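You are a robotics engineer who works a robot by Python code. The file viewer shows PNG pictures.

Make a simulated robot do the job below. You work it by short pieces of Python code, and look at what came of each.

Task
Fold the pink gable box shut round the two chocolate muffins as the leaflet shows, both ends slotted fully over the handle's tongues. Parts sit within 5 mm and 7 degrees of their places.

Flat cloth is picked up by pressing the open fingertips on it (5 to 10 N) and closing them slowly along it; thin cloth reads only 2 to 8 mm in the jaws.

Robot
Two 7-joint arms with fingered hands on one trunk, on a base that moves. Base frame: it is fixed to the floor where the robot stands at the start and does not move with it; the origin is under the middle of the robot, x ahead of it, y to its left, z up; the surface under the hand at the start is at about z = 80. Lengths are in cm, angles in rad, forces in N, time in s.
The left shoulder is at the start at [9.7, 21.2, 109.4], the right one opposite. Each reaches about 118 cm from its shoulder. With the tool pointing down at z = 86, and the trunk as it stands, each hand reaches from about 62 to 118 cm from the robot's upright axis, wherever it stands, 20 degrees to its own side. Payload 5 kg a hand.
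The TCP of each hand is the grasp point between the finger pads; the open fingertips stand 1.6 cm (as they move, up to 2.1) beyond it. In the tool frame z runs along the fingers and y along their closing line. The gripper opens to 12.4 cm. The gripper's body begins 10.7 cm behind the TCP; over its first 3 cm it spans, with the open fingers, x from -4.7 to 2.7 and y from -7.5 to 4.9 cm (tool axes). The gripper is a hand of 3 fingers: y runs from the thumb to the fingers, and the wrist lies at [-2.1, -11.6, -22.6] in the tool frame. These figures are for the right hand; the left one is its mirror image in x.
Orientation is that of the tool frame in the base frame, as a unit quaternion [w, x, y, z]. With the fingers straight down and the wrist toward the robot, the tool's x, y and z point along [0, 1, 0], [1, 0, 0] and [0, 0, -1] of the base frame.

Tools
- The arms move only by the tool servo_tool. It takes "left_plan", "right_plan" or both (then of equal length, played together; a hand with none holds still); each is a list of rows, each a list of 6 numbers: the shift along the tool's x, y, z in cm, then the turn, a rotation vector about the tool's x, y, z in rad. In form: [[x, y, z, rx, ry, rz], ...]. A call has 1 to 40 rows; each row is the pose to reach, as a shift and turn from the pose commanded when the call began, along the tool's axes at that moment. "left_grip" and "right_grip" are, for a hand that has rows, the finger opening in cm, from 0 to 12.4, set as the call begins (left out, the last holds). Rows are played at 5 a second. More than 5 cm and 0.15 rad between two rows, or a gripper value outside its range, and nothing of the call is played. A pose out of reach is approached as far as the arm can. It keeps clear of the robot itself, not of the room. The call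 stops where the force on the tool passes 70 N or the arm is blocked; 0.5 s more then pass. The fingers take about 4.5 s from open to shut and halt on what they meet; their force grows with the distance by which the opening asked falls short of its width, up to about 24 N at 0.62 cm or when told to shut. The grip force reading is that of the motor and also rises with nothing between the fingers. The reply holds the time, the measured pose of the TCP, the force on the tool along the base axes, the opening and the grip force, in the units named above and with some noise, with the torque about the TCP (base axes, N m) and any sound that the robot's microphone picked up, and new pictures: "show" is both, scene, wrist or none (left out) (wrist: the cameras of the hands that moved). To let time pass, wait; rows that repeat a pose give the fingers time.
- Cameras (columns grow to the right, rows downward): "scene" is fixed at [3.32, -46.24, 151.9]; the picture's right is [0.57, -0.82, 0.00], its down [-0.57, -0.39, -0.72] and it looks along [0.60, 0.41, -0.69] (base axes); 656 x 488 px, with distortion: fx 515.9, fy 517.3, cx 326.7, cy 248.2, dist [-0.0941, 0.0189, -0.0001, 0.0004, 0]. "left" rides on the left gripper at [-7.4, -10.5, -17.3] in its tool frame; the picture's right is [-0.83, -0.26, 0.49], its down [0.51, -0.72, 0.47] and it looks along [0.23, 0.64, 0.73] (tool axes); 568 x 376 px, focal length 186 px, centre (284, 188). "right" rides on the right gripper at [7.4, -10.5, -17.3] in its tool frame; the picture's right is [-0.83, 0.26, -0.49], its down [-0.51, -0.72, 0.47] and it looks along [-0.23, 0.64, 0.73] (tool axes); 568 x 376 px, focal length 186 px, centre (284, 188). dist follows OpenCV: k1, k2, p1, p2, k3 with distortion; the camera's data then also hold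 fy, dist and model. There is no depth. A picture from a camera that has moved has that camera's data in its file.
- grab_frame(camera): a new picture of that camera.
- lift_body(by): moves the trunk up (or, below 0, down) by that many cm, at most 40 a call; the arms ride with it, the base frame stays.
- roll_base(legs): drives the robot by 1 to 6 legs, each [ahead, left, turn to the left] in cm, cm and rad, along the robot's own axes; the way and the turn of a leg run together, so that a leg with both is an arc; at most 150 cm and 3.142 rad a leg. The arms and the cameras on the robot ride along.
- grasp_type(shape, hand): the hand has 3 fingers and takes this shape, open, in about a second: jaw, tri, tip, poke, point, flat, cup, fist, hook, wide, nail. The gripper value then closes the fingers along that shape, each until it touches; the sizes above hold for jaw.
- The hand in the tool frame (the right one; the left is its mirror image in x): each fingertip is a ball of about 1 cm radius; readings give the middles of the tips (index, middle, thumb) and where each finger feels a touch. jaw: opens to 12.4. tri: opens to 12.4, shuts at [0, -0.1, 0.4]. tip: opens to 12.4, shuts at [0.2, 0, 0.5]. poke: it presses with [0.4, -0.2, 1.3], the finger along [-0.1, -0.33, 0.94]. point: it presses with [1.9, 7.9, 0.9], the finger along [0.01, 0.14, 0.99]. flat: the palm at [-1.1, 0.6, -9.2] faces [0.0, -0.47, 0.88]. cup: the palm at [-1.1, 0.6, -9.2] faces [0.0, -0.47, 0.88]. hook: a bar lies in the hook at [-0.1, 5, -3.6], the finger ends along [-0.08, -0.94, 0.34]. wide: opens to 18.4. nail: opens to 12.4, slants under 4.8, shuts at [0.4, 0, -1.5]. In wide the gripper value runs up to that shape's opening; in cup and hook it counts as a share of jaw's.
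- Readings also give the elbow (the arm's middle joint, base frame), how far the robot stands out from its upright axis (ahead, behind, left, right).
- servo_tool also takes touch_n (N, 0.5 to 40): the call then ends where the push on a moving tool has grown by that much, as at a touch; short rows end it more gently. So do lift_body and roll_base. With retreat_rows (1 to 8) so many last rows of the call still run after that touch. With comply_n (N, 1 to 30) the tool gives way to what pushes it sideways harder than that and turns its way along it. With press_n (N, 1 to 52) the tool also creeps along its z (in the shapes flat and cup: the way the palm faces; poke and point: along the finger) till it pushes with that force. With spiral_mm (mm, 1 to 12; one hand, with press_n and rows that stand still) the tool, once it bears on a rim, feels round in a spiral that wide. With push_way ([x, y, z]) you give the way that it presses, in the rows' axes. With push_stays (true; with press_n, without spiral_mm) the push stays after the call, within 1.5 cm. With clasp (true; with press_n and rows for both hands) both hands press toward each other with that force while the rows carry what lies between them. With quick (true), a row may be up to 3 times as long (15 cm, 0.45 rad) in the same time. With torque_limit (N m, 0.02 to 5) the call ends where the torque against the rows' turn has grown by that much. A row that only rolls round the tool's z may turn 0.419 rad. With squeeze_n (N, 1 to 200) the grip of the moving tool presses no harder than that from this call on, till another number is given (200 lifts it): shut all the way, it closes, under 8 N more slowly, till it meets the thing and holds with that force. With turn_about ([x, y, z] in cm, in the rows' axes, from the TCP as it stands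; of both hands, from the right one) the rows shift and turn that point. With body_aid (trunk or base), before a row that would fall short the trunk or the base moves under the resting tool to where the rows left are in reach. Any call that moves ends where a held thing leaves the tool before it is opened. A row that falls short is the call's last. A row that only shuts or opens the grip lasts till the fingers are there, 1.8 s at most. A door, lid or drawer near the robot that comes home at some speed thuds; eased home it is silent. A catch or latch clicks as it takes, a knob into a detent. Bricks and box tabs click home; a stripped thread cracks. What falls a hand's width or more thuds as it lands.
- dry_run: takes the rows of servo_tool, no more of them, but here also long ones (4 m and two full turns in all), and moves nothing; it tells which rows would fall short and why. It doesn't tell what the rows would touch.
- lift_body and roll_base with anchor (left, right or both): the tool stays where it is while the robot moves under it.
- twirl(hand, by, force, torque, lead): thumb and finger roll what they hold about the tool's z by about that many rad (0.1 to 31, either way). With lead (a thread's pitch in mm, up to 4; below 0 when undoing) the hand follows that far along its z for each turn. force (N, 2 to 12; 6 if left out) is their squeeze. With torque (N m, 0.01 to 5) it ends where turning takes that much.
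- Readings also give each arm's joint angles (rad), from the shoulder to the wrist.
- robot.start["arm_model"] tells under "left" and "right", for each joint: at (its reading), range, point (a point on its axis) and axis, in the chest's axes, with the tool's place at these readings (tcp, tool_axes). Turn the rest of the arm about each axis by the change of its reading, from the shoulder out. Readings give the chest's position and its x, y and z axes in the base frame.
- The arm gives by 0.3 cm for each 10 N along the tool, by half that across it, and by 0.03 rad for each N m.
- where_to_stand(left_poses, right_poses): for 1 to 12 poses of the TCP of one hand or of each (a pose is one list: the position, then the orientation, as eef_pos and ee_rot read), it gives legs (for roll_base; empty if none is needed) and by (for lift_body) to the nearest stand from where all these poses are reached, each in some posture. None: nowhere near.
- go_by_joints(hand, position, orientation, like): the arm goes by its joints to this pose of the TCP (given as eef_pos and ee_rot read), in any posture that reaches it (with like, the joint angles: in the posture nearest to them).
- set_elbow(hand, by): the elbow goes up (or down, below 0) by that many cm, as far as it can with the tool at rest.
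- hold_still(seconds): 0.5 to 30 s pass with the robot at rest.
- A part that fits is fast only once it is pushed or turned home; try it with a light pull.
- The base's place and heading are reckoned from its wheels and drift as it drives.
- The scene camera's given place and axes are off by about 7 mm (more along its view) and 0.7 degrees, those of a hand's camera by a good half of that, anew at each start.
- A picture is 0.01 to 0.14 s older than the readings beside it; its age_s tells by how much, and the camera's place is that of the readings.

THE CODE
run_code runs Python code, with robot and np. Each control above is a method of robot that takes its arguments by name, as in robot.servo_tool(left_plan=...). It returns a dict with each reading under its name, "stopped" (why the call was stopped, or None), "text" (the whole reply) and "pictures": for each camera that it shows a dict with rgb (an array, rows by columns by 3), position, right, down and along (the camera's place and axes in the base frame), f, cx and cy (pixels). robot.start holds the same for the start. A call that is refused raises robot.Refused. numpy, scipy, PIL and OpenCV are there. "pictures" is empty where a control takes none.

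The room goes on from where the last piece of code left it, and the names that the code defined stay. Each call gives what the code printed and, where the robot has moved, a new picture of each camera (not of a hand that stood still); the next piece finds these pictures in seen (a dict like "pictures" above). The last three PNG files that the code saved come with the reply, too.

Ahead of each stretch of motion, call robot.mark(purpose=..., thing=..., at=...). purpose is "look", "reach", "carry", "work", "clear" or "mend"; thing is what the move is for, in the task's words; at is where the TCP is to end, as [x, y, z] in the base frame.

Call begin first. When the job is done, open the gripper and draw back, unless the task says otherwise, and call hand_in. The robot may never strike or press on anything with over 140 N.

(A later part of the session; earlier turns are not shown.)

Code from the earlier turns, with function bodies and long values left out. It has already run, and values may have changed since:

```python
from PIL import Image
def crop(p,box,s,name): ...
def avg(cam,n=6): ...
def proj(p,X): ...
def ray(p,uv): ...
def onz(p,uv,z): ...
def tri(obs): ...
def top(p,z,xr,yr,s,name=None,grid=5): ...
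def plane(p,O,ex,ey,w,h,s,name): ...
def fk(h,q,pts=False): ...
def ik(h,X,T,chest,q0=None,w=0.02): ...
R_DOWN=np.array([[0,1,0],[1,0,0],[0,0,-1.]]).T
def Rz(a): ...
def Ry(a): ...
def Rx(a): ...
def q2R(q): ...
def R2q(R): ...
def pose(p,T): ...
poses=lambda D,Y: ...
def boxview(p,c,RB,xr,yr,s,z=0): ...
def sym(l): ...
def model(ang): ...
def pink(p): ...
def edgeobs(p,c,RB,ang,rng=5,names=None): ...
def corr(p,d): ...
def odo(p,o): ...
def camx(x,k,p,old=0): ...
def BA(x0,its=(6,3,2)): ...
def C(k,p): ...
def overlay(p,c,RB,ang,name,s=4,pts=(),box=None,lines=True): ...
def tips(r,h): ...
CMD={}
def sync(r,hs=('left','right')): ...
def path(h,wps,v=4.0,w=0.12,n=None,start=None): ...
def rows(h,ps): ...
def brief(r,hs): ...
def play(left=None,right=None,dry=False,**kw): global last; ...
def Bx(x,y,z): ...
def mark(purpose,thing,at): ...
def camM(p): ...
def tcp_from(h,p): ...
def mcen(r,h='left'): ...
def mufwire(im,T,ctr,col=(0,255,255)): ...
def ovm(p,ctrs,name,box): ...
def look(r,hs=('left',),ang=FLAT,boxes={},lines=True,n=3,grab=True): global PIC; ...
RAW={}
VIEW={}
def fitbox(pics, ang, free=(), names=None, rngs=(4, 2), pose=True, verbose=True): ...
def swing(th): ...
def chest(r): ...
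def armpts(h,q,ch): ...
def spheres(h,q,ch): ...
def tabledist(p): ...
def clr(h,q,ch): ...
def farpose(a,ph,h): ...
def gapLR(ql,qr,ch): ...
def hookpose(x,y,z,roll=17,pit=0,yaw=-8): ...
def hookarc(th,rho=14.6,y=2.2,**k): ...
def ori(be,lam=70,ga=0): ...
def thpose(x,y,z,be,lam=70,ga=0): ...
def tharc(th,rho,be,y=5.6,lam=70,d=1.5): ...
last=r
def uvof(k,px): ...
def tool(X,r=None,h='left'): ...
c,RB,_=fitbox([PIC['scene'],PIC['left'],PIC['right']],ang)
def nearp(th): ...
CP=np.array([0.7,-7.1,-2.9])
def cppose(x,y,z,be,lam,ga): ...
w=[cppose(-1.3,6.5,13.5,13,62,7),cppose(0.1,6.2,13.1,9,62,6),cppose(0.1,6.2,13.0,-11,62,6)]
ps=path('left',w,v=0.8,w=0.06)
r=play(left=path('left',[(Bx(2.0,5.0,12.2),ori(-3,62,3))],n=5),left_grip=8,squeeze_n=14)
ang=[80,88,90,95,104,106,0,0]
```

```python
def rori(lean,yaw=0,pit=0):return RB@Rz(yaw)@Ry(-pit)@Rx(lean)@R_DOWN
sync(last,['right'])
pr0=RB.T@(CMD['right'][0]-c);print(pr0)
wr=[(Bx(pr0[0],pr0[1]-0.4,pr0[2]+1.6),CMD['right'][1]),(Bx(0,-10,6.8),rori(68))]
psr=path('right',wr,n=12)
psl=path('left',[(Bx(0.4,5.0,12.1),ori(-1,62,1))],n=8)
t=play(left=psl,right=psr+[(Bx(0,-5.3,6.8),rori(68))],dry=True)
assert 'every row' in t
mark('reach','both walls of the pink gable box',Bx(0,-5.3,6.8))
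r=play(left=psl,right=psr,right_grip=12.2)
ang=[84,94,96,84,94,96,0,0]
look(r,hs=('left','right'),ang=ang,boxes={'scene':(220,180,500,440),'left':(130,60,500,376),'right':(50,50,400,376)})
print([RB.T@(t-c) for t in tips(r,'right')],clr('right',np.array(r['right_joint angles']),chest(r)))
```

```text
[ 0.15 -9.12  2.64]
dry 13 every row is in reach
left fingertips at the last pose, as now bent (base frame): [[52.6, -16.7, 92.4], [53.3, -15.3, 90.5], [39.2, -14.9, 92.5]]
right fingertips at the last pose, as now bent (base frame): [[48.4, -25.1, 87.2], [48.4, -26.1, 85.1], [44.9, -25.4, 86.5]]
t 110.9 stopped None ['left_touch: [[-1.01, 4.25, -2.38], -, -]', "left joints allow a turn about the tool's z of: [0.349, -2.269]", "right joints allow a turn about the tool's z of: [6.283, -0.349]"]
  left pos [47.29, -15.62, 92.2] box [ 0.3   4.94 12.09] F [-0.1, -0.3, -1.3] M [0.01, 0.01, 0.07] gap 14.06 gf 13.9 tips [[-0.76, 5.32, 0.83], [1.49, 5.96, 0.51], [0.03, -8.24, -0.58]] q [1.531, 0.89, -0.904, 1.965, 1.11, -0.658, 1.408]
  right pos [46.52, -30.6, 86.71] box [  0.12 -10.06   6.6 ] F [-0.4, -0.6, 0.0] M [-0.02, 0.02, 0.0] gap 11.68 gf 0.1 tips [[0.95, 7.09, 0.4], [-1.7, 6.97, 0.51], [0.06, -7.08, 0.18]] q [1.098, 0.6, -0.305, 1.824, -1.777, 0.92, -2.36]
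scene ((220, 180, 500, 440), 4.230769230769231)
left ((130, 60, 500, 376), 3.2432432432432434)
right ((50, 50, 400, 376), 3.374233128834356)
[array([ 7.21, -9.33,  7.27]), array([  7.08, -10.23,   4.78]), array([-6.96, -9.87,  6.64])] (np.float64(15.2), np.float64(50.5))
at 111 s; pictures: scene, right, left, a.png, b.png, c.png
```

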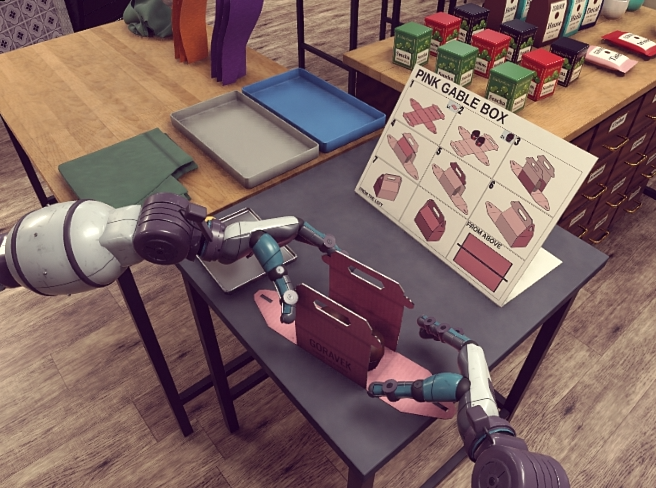

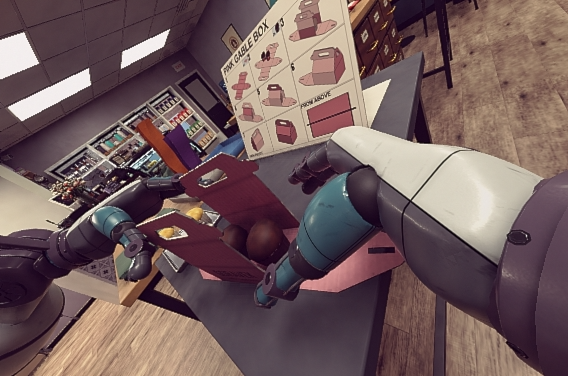

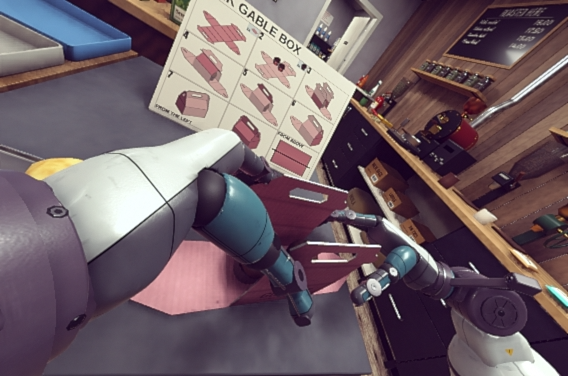

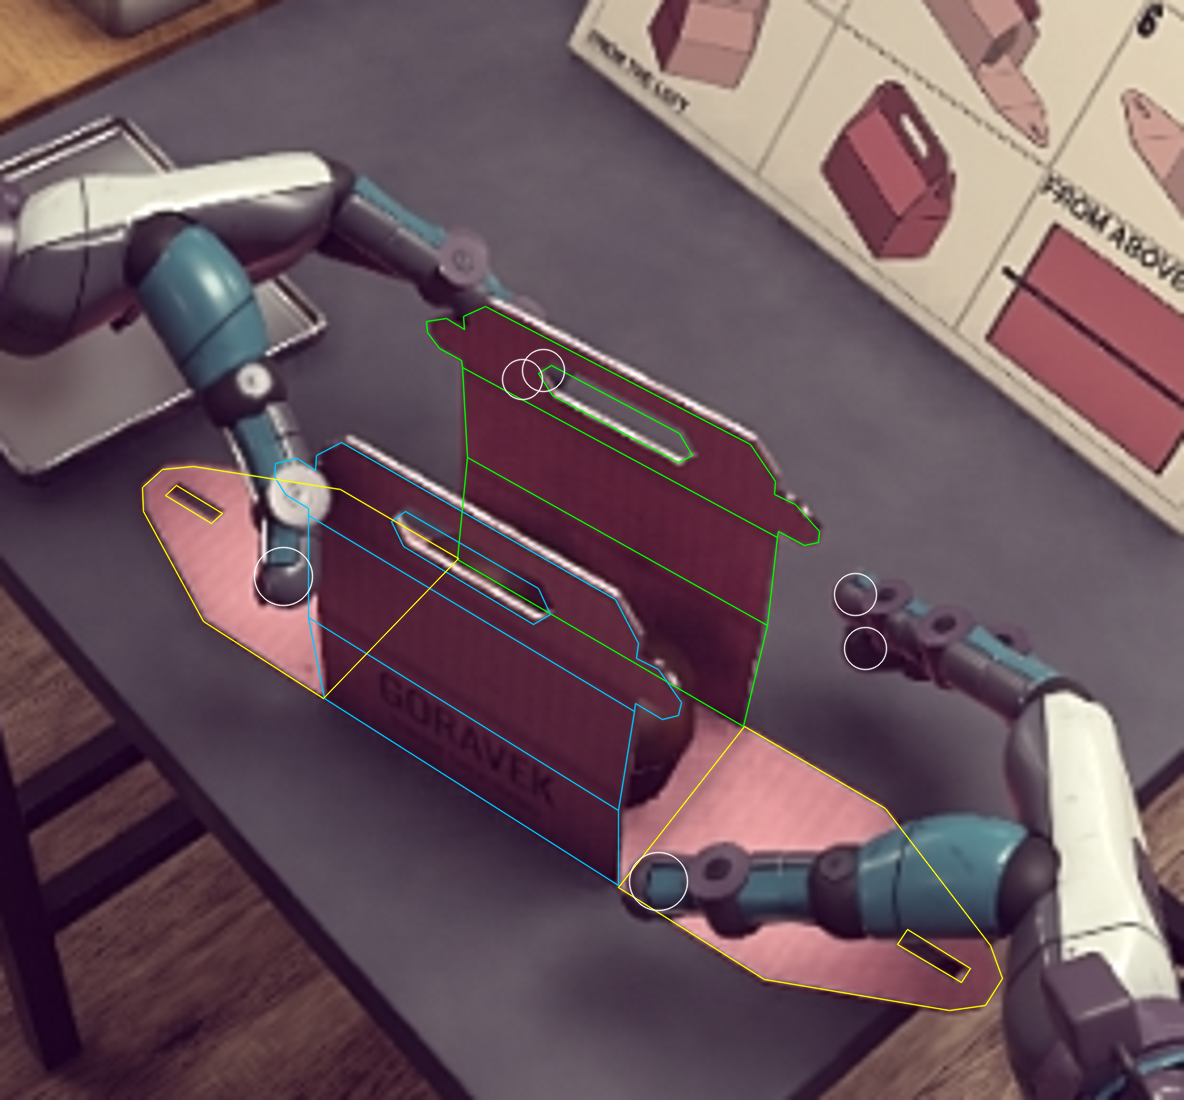

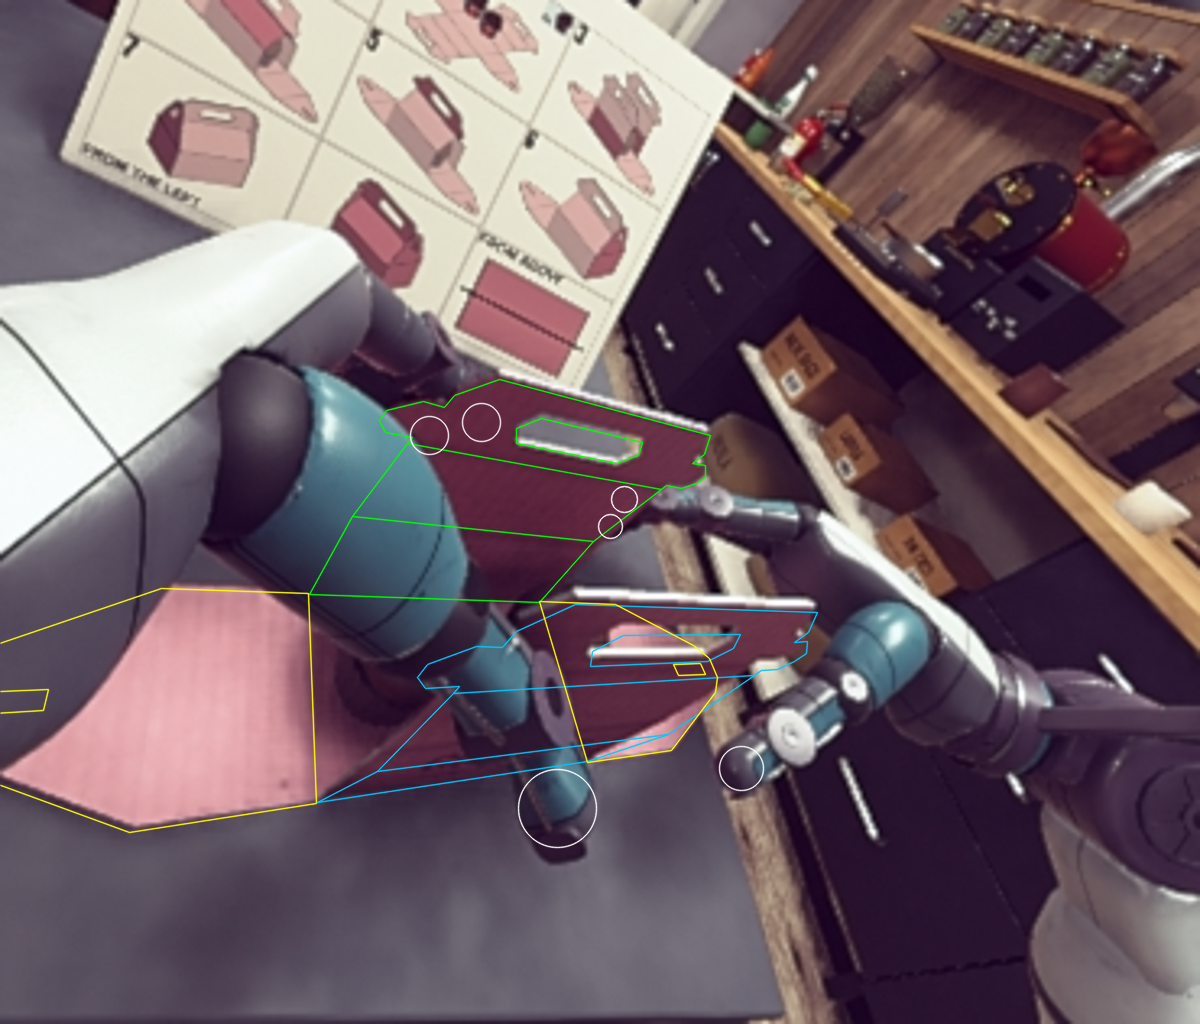

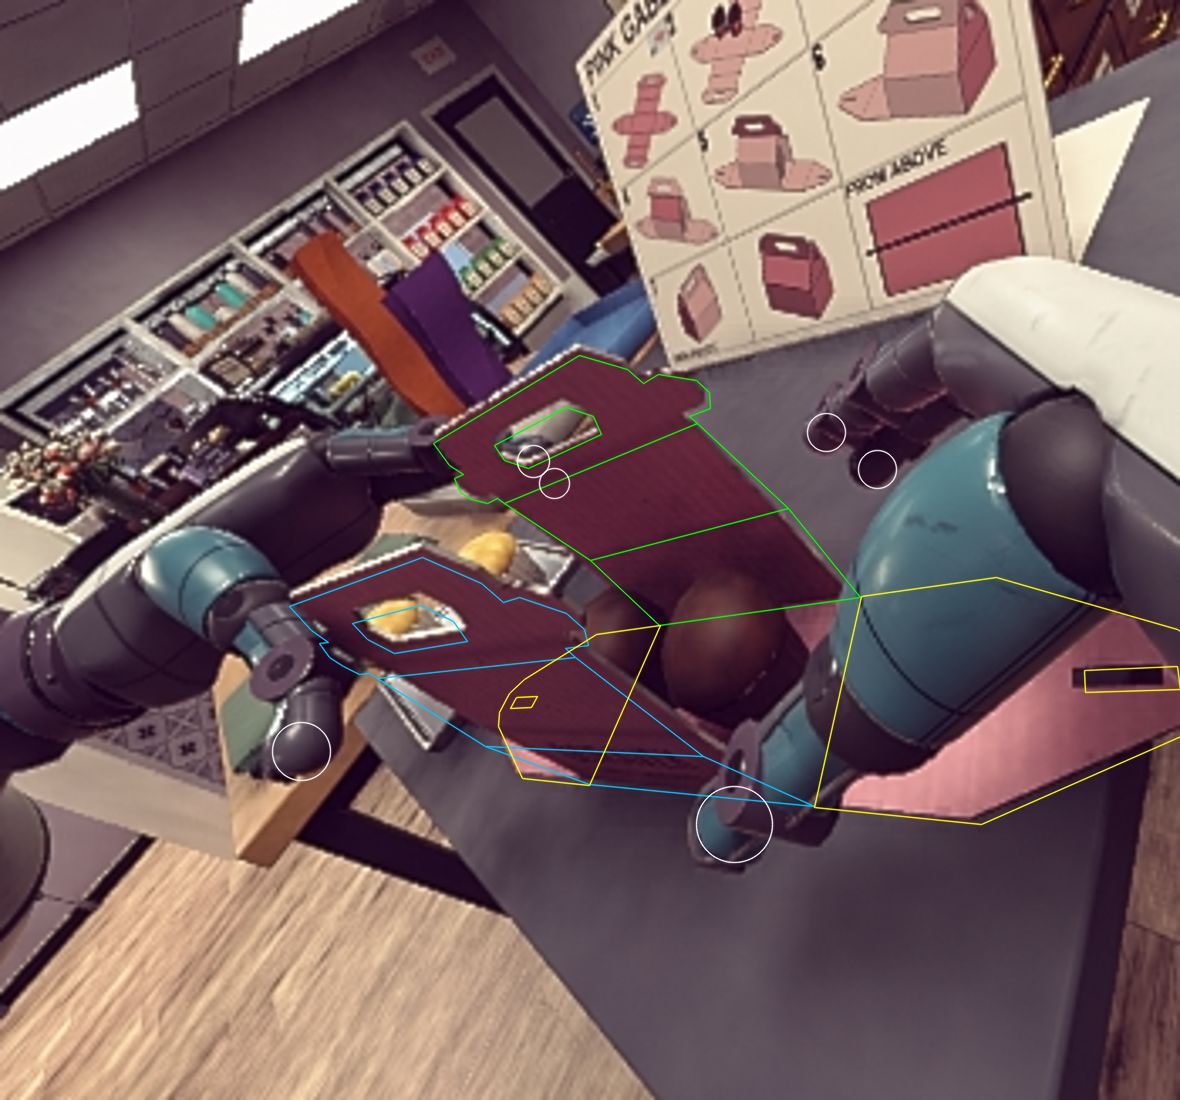

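```python
sync(last,['right'])
r=play(right=path('right',[(Bx(0,-5.2,7.0),rori(68))],n=4),right_grip=11,touch_n=3)
assert not r['stopped']
mark('work','both walls of the pink gable box',Bx(0,-5.2,7.0))
r=play(right=[CMD['right']]*4,right_grip=6.0,squeeze_n=13)
ang=[100,103,103,100,103,103,0,0]
look(r,hs=('left','right'),ang=ang,boxes={'scene':(220,180,500,440),'left':(130,60,500,376),'right':(50,50,400,376)})
print([RB.T@(t-c) for t in tips(r,'right')],r['left_fingertips'],r['left_finger_gap'],r['left_gripper_force'])
```

```text
t 113.3 stopped None ['left_touch: [[-1.0, 4.31, -2.42], -, -]', "right joints allow a turn about the tool's z of: [6.283, -0.349]"]
  right pos [46.67, -25.76, 86.99] box [ 0.08 -5.21  6.88] F [-0.4, 0.4, 0.0] M [0.0, 0.04, 0.0] gap 11.31 gf 0.0 tips [[0.85, 6.5, 0.44], [-1.53, 6.55, 0.5], [0.03, -6.6, 0.42]] q [1.115, 0.541, -0.351, 1.857, -1.885, 0.909, -2.279]
  resync right [ 0.08 -0.01 -0.13]
t 114.4 stopped stopped in row 1 (left hand): the held thing left the tool; the commanded pose is now the measured one ['right_touch: [[0.8, 4.03, 0.51], -, [-0.05, -4.0, 0.47]]', "right joints allow a turn about the tool's z of: [6.283, -0.349]", 'stopped in row 1 (left hand): the held thing left the tool; the commanded pose is now the measured one']
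  right pos [46.67, -25.75, 86.98] box [ 0.08 -5.2   6.87] F [1.1, 0.2, 0.0] M [-0.02, 0.02, 0.01] gap 8.26 gf 13.2 tips [[0.79, 4.85, 0.5], [-1.55, 5.05, 0.52], [0.01, -4.99, 0.45]] q [1.115, 0.541, -0.351, 1.857, -1.883, 0.908, -2.279]
scene ((220, 180, 500, 440), 4.230769230769231)
left ((130, 60, 500, 376), 3.2432432432432434)
right ((50, 50, 400, 376), 3.374233128834356)
[array([ 4.93, -4.44,  7.41]), array([ 5.13, -5.3 ,  5.24]), array([-4.91, -4.78,  6.71])] [[-0.92, 5.83, 0.56], [1.48, 5.91, 0.52], [0.11, -8.99, -0.93]] 13.91 0.1
at 116 s; pictures: scene, right, left, a.png, b.png, c.png
```

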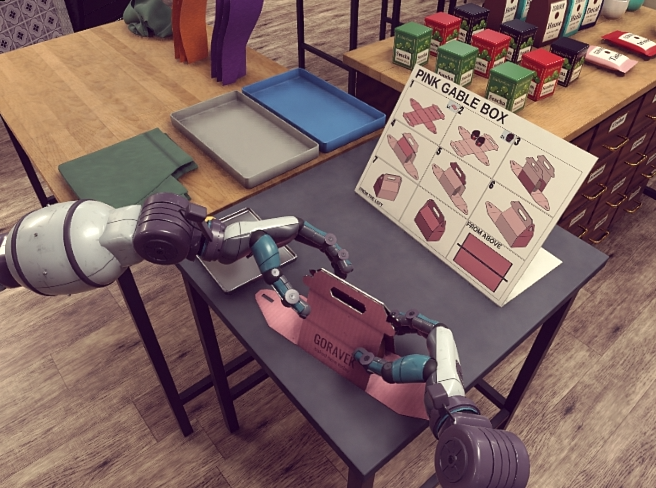

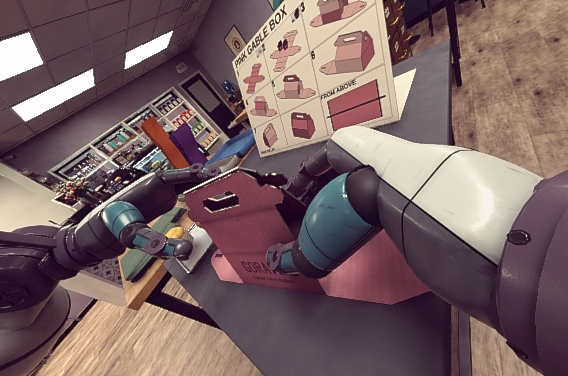

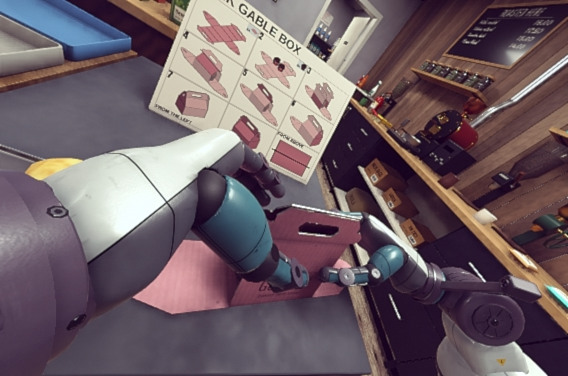

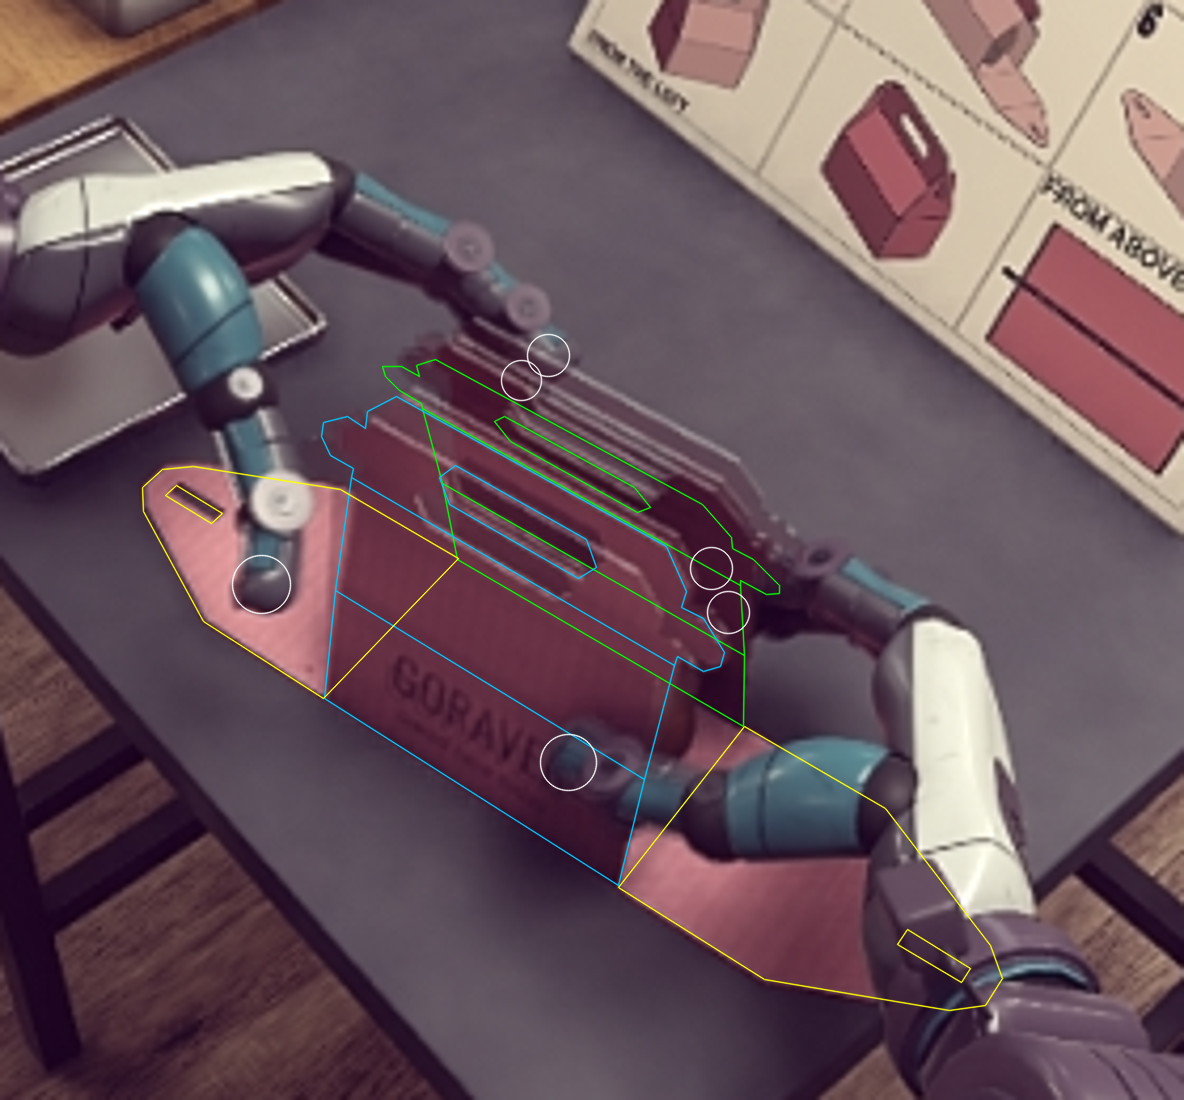

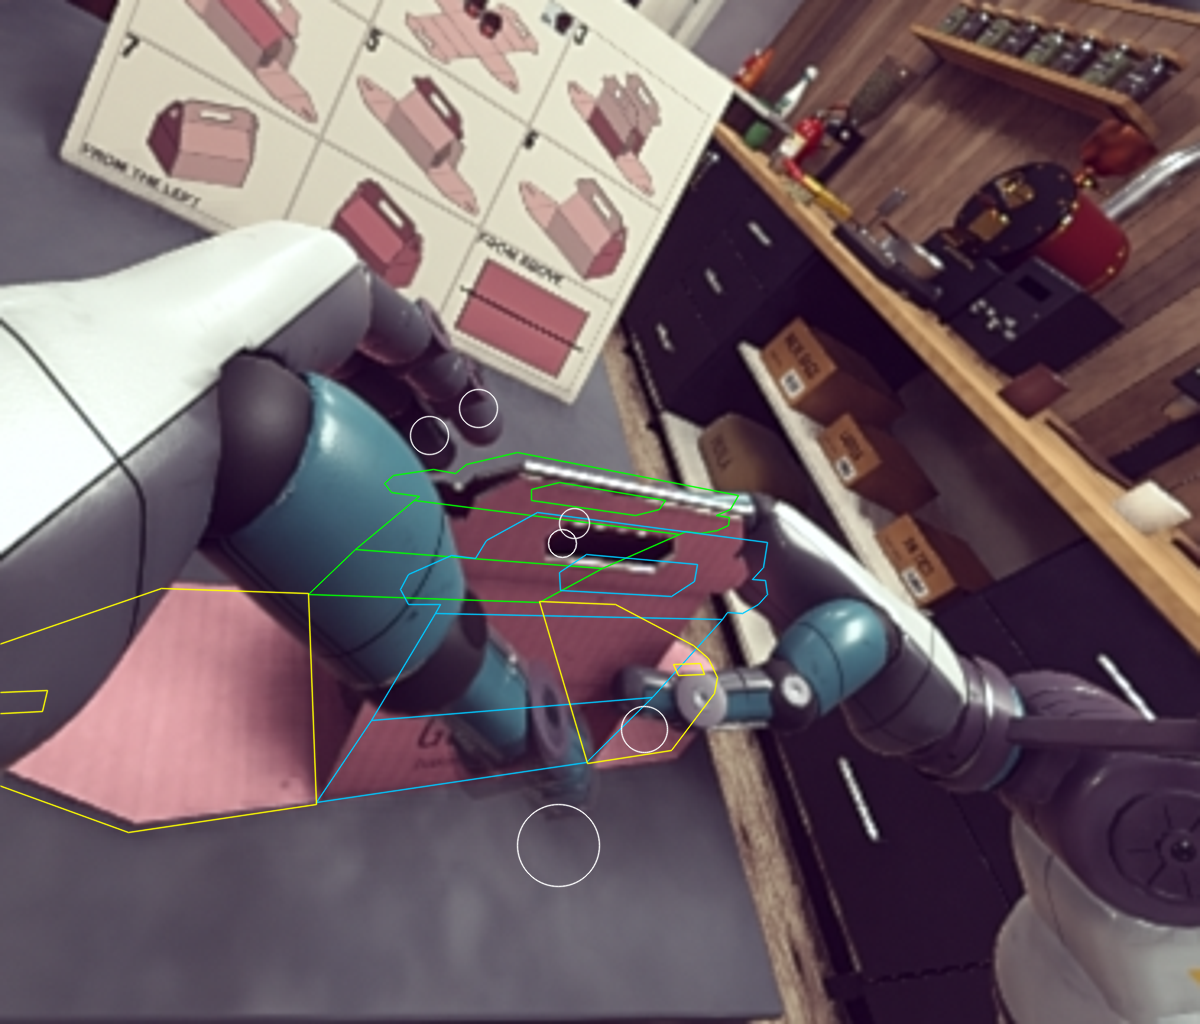

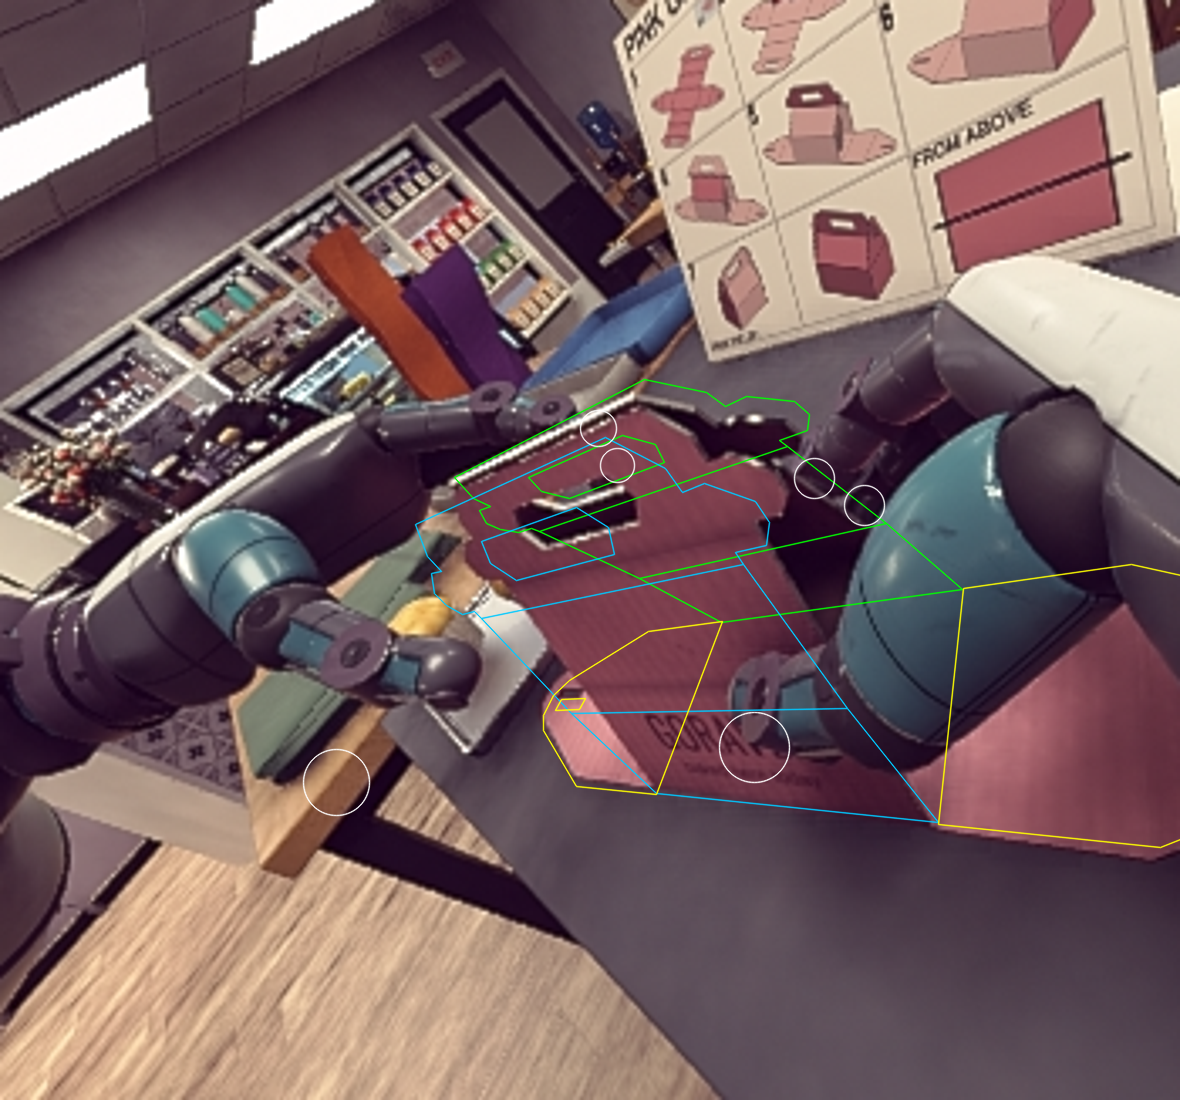

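```python
def zoom(k,box,name,g=0.65,p=None):
    p=p or PIC[k];s=min(1200/(box[2]-box[0]),1100/(box[3]-box[1]))
    im=Image.fromarray((255*(p['rgb']/255.)**g).astype(np.uint8)).crop(box);im.resize((int(im.width*s),int(im.height*s)),Image.BICUBIC).save(name);VIEW[k]=(box,s);print(k,box,s)
def grab(n=5):
    global PIC
    for k in('scene','left','right'):RAW[k]=avg(k,n);PIC[k]=C(k,RAW[k])
grab()
zoom('scene',(285,250,425,390),'a.png');zoom('left',(250,180,380,270),'b.png');zoom('right',(175,145,315,245),'c.png')
```

```text
scene (285, 250, 425, 390) 7.857142857142857
left (250, 180, 380, 270) 9.23076923076923
right (175, 145, 315, 245) 8.571428571428571
at 116 s; pictures: a.png, b.png, c.png
```

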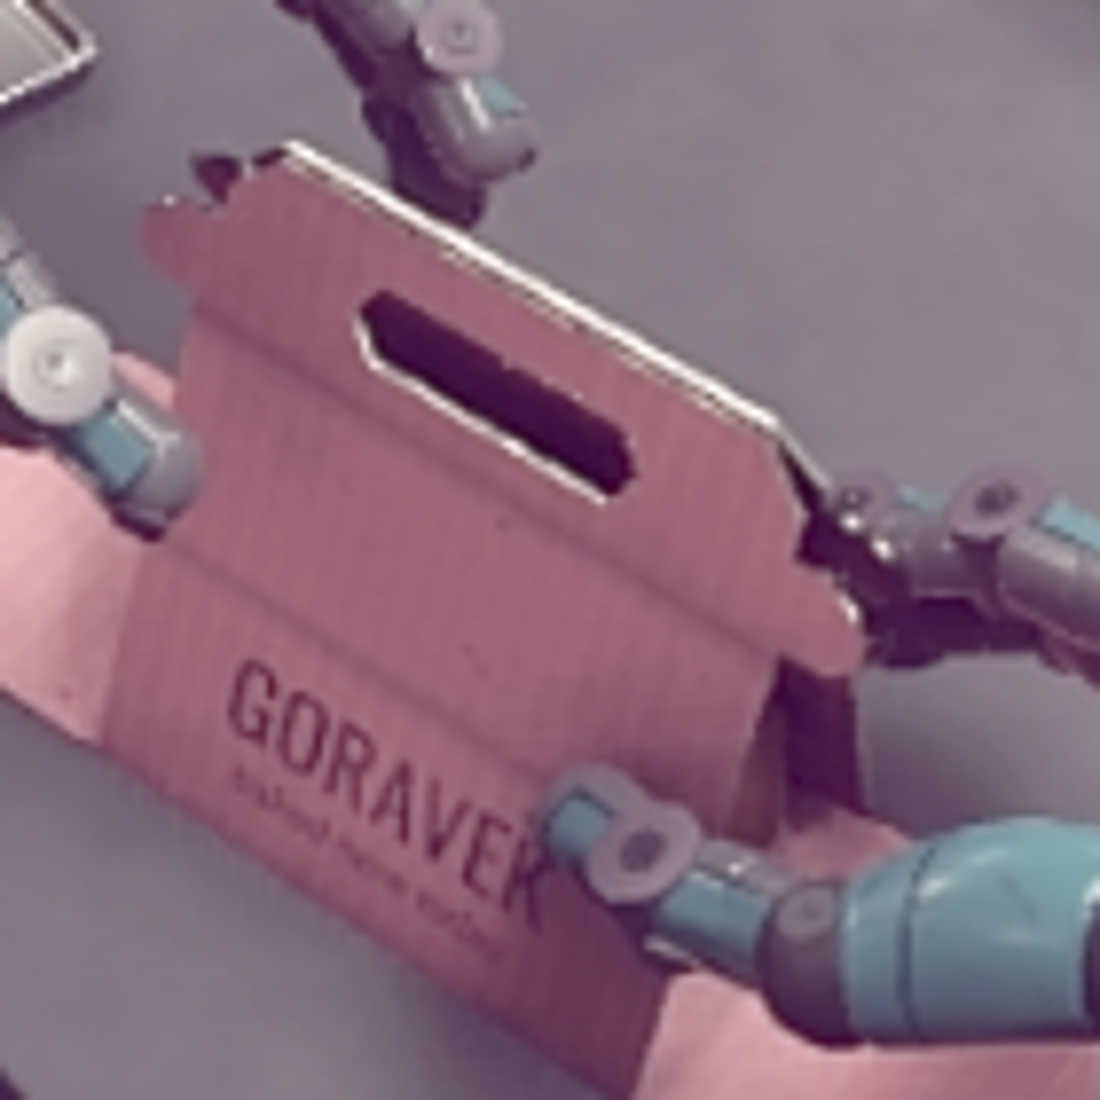

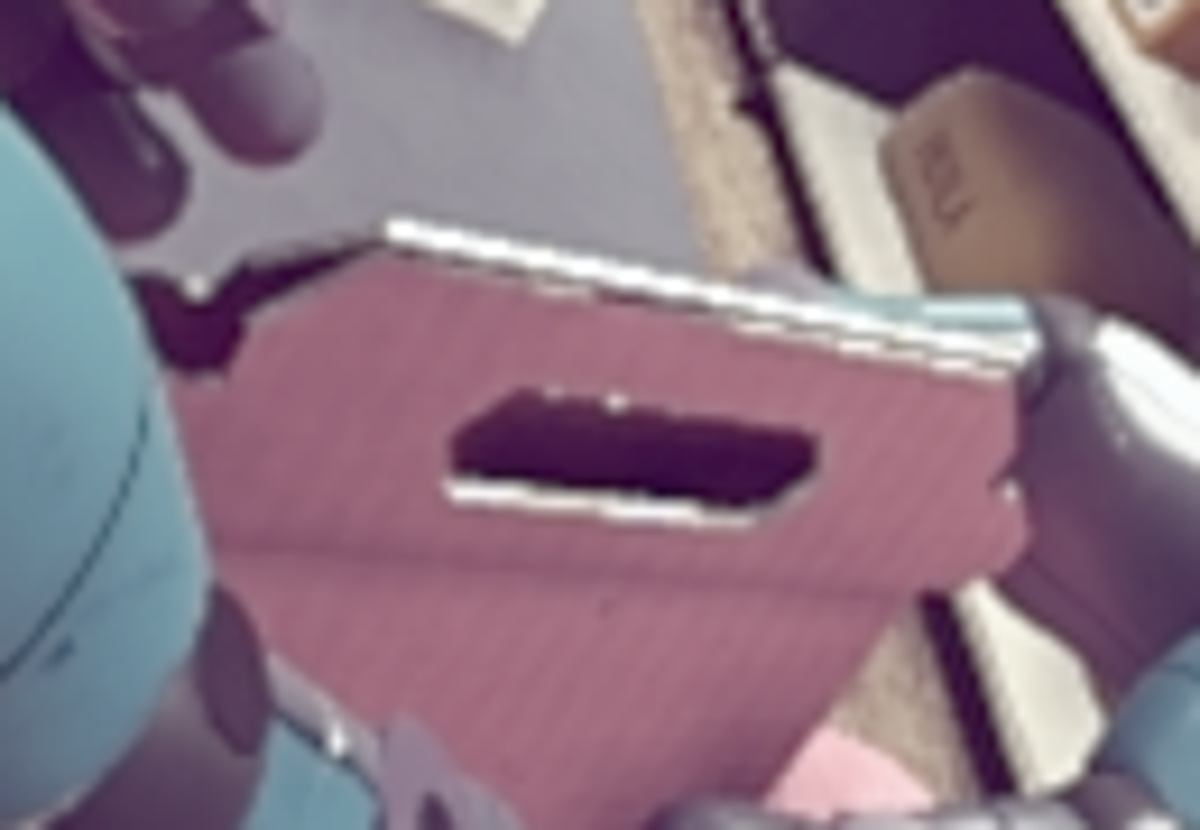

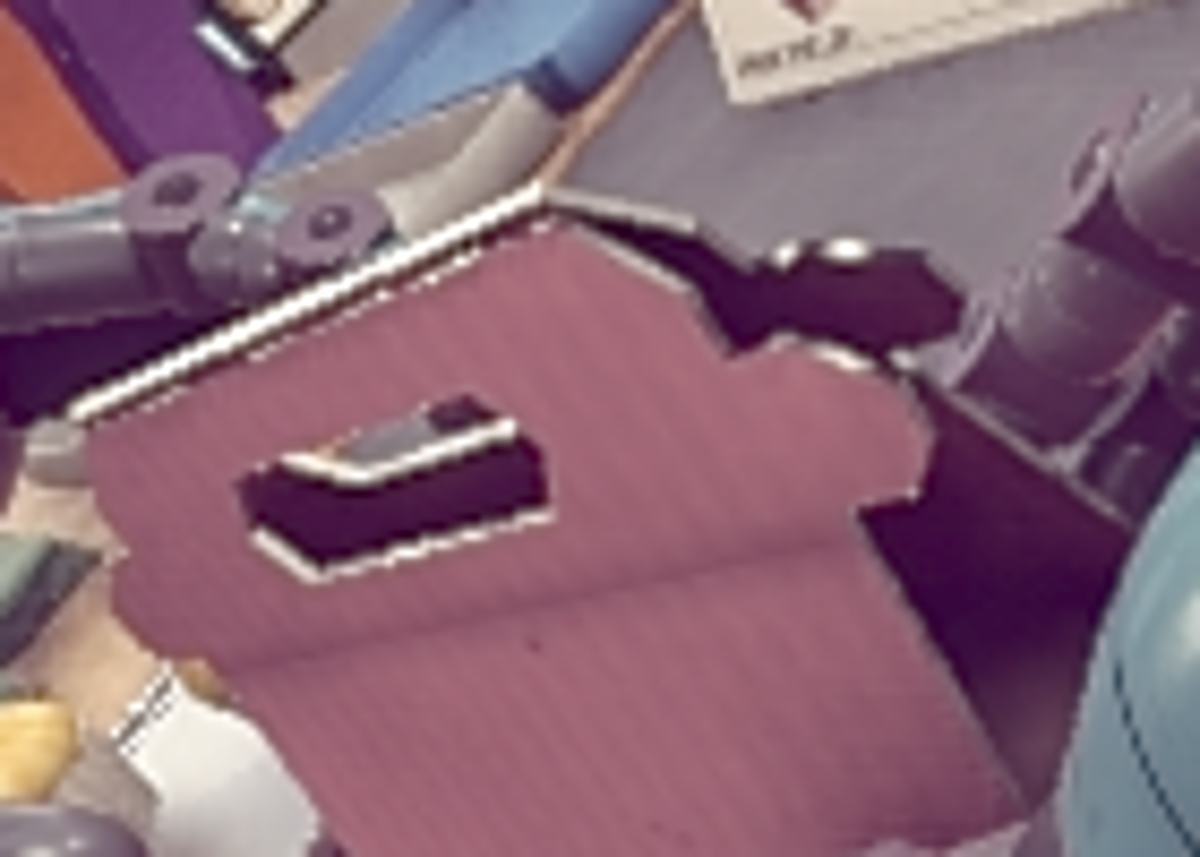

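```python
def T3(**o):
    X,e=tri([(PIC[k],uvof(k,p)) for k,p in o.items()]);return RB.T@(X-c),e
def Z(k,px,z=0):return RB.T@(onz(PIC[k],uvof(k,px),c[2]+z)-c)
print(T3(scene=(778,420),left=(1030,343),right=(543,190)))
print(T3(scene=(288,148),left=(388,230),right=(70,413)))
print('near notch R',T3(scene=(780,650),left=(918,592),right=(857,510)))
print('floor corner',Z('scene',(100,748)))
a0=[106,106,106,106,106,106,0,0]
cc,RR,b=fitbox([PIC['scene']],a0,names=('L','R'),rngs=(3,2))
cc,RR,b=fitbox([PIC['scene'],PIC['left'],PIC['right']],a0,names=('L','R'),rngs=(3,2))
for h in('left','right'):print(h,RB.T@(tcp_from(h,RAW[h])[0]-c))
look(last,hs=('left','right'),ang=a0,boxes={'scene':(240,240,450,430),'left':(120,170,400,330),'right':(150,120,450,330)},grab=False)
```

```text
(array([ 0.34, -5.83, 15.54]), [array([ 0.2, -0.3]), array([-0. ,  0.5]), array([-0. , -0.1])])
(array([ 0.58,  5.36, 15.44]), [array([ 0.3, -0.7]), array([ 0.5, -0.4]), array([0.2, 1.3])])
near notch R (array([-1.02, -7.16, 11.22]), [array([ 0.2, -0.3]), array([ 0.2, -0.8]), array([0.1, 1.8])])
floor corner [-4.33  6.83  0.  ]
fit [ 46.63 -20.68  80.11] -3.91 [106. 106. 106. 106. 106. 106.   0.   0.] n [26] inl 29
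fit [ 46.65 -20.73  80.11] -3.83 [106. 106. 106. 106. 106. 106.   0.   0.] n [26, 24, 22] inl 60
left [ 0.27  5.01 12.07]
right [ 0.13 -5.31  6.83]
scene ((240, 240, 450, 430), 5.714285714285714)
left ((120, 170, 400, 330), 4.285714285714286)
right ((150, 120, 450, 330), 4.0)
at 116 s; pictures: a.png, b.png, c.png
```

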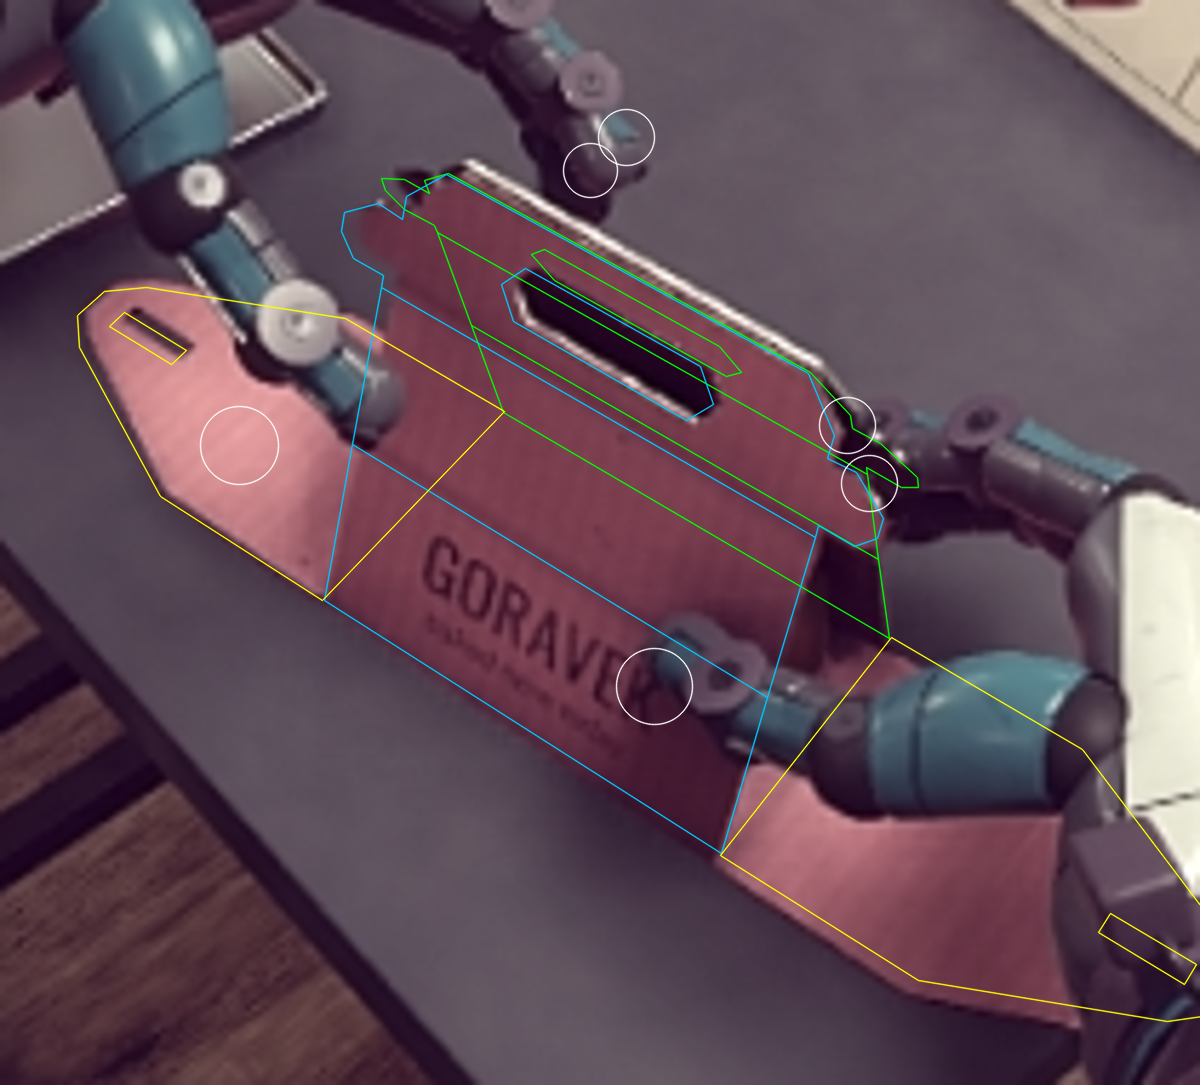

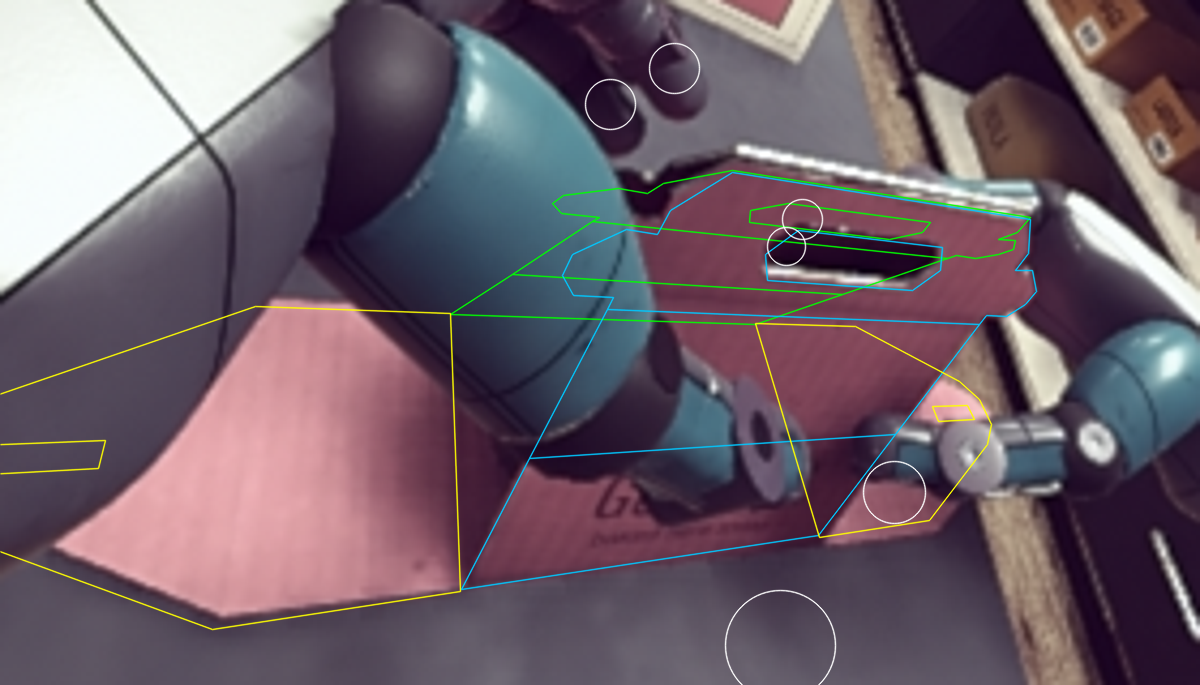

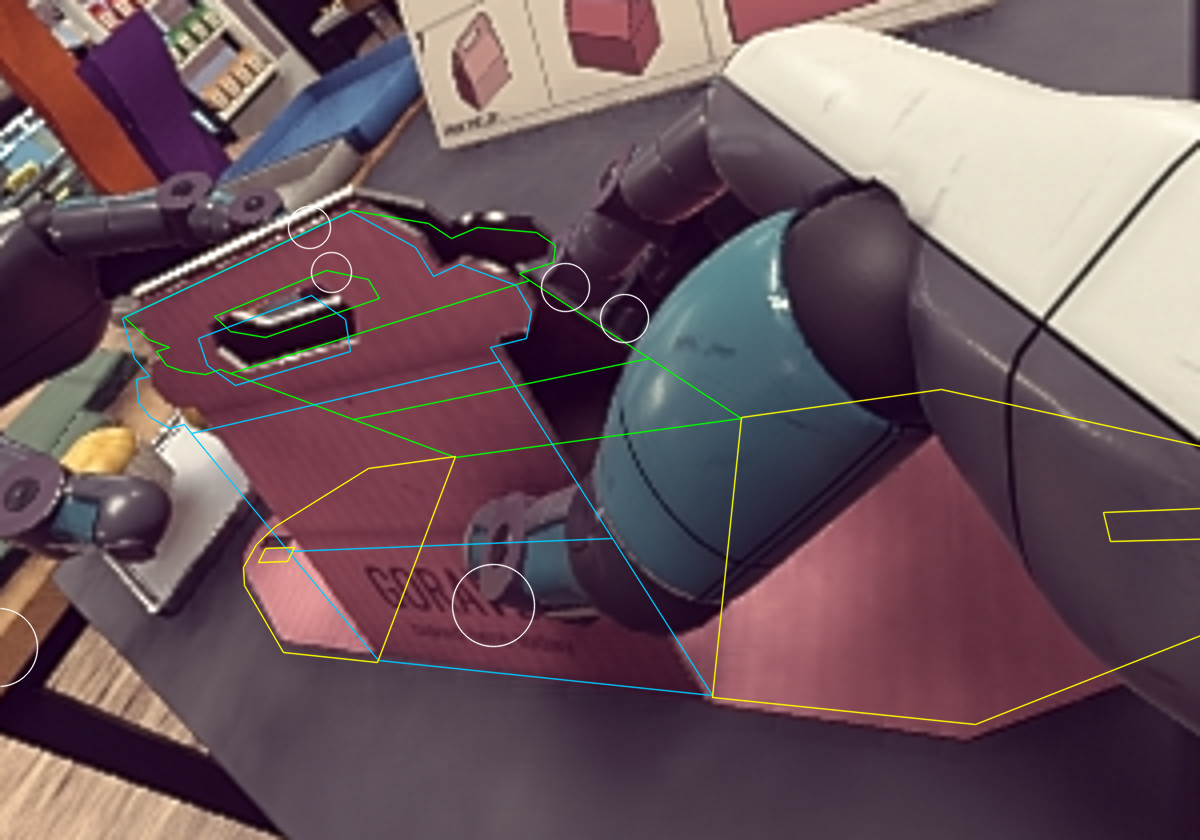

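```python
c,RB=cc,RR
sync(last)
pR=RB.T@(CMD['right'][0]-c);print(pR)
mark('work','handle of the pink gable box',Bx(0,5.5,13.7))
r=play(left=path('left',[(Bx(0.1,5.5,13.7),ori(0,55,0))],n=6),right=path('right',[(CMD['right'][0]+RB@[-0.25,0,0],CMD['right'][1])],n=6),left_grip=3.2)
grab()
zoom('scene',(285,250,425,390),'a.png');zoom('left',(250,180,380,270),'b.png');zoom('right',(175,145,315,245),'c.png')
cc,RR,b=fitbox([PIC['scene'],PIC['left'],PIC['right']],a0,names=('L','R'),rngs=(3,2))
```

```text
[ 0.36 -5.01  6.87]
t 118.0 stopped None ['right_touch: [-, [-1.77, 2.63, 0.59], [-0.15, -2.76, 0.4]]', "left joints allow a turn about the tool's z of: [0.524, -2.793]", "right joints allow a turn about the tool's z of: [6.283, -0.349]"]
  left pos [47.16, -15.27, 93.75] box [ 0.15  5.48 13.64] F [-1.1, 0.5, 0.1] M [-0.02, -0.03, 0.0] gap 3.2 gf 0.1 tips [[-0.75, 2.35, 0.52], [1.6, 2.46, 0.47], [-0.01, -2.45, 0.27]] q [1.614, 0.892, -0.927, 1.963, 1.161, -0.768, 1.318]
  right pos [46.28, -25.59, 86.96] box [-0.04 -4.87  6.85] F [0.6, 0.2, -0.1] M [0.01, 0.01, 0.0] gap 4.99 gf 0.2 tips [[0.86, 3.26, 0.51], [-1.57, 3.42, 0.55], [-0.05, -3.68, 0.35]] q [1.11, 0.543, -0.349, 1.864, -1.887, 0.908, -2.274]
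scene (285, 250, 425, 390) 7.857142857142857
left (250, 180, 380, 270) 9.23076923076923
right (175, 145, 315, 245) 8.571428571428571
fit [ 46.53 -20.67  80.11] -4.77 [106. 106. 106. 106. 106. 106.   0.   0.] n [33, 34, 21] inl 75
at 118 s; pictures: scene, left, a.png, b.png, c.png
```

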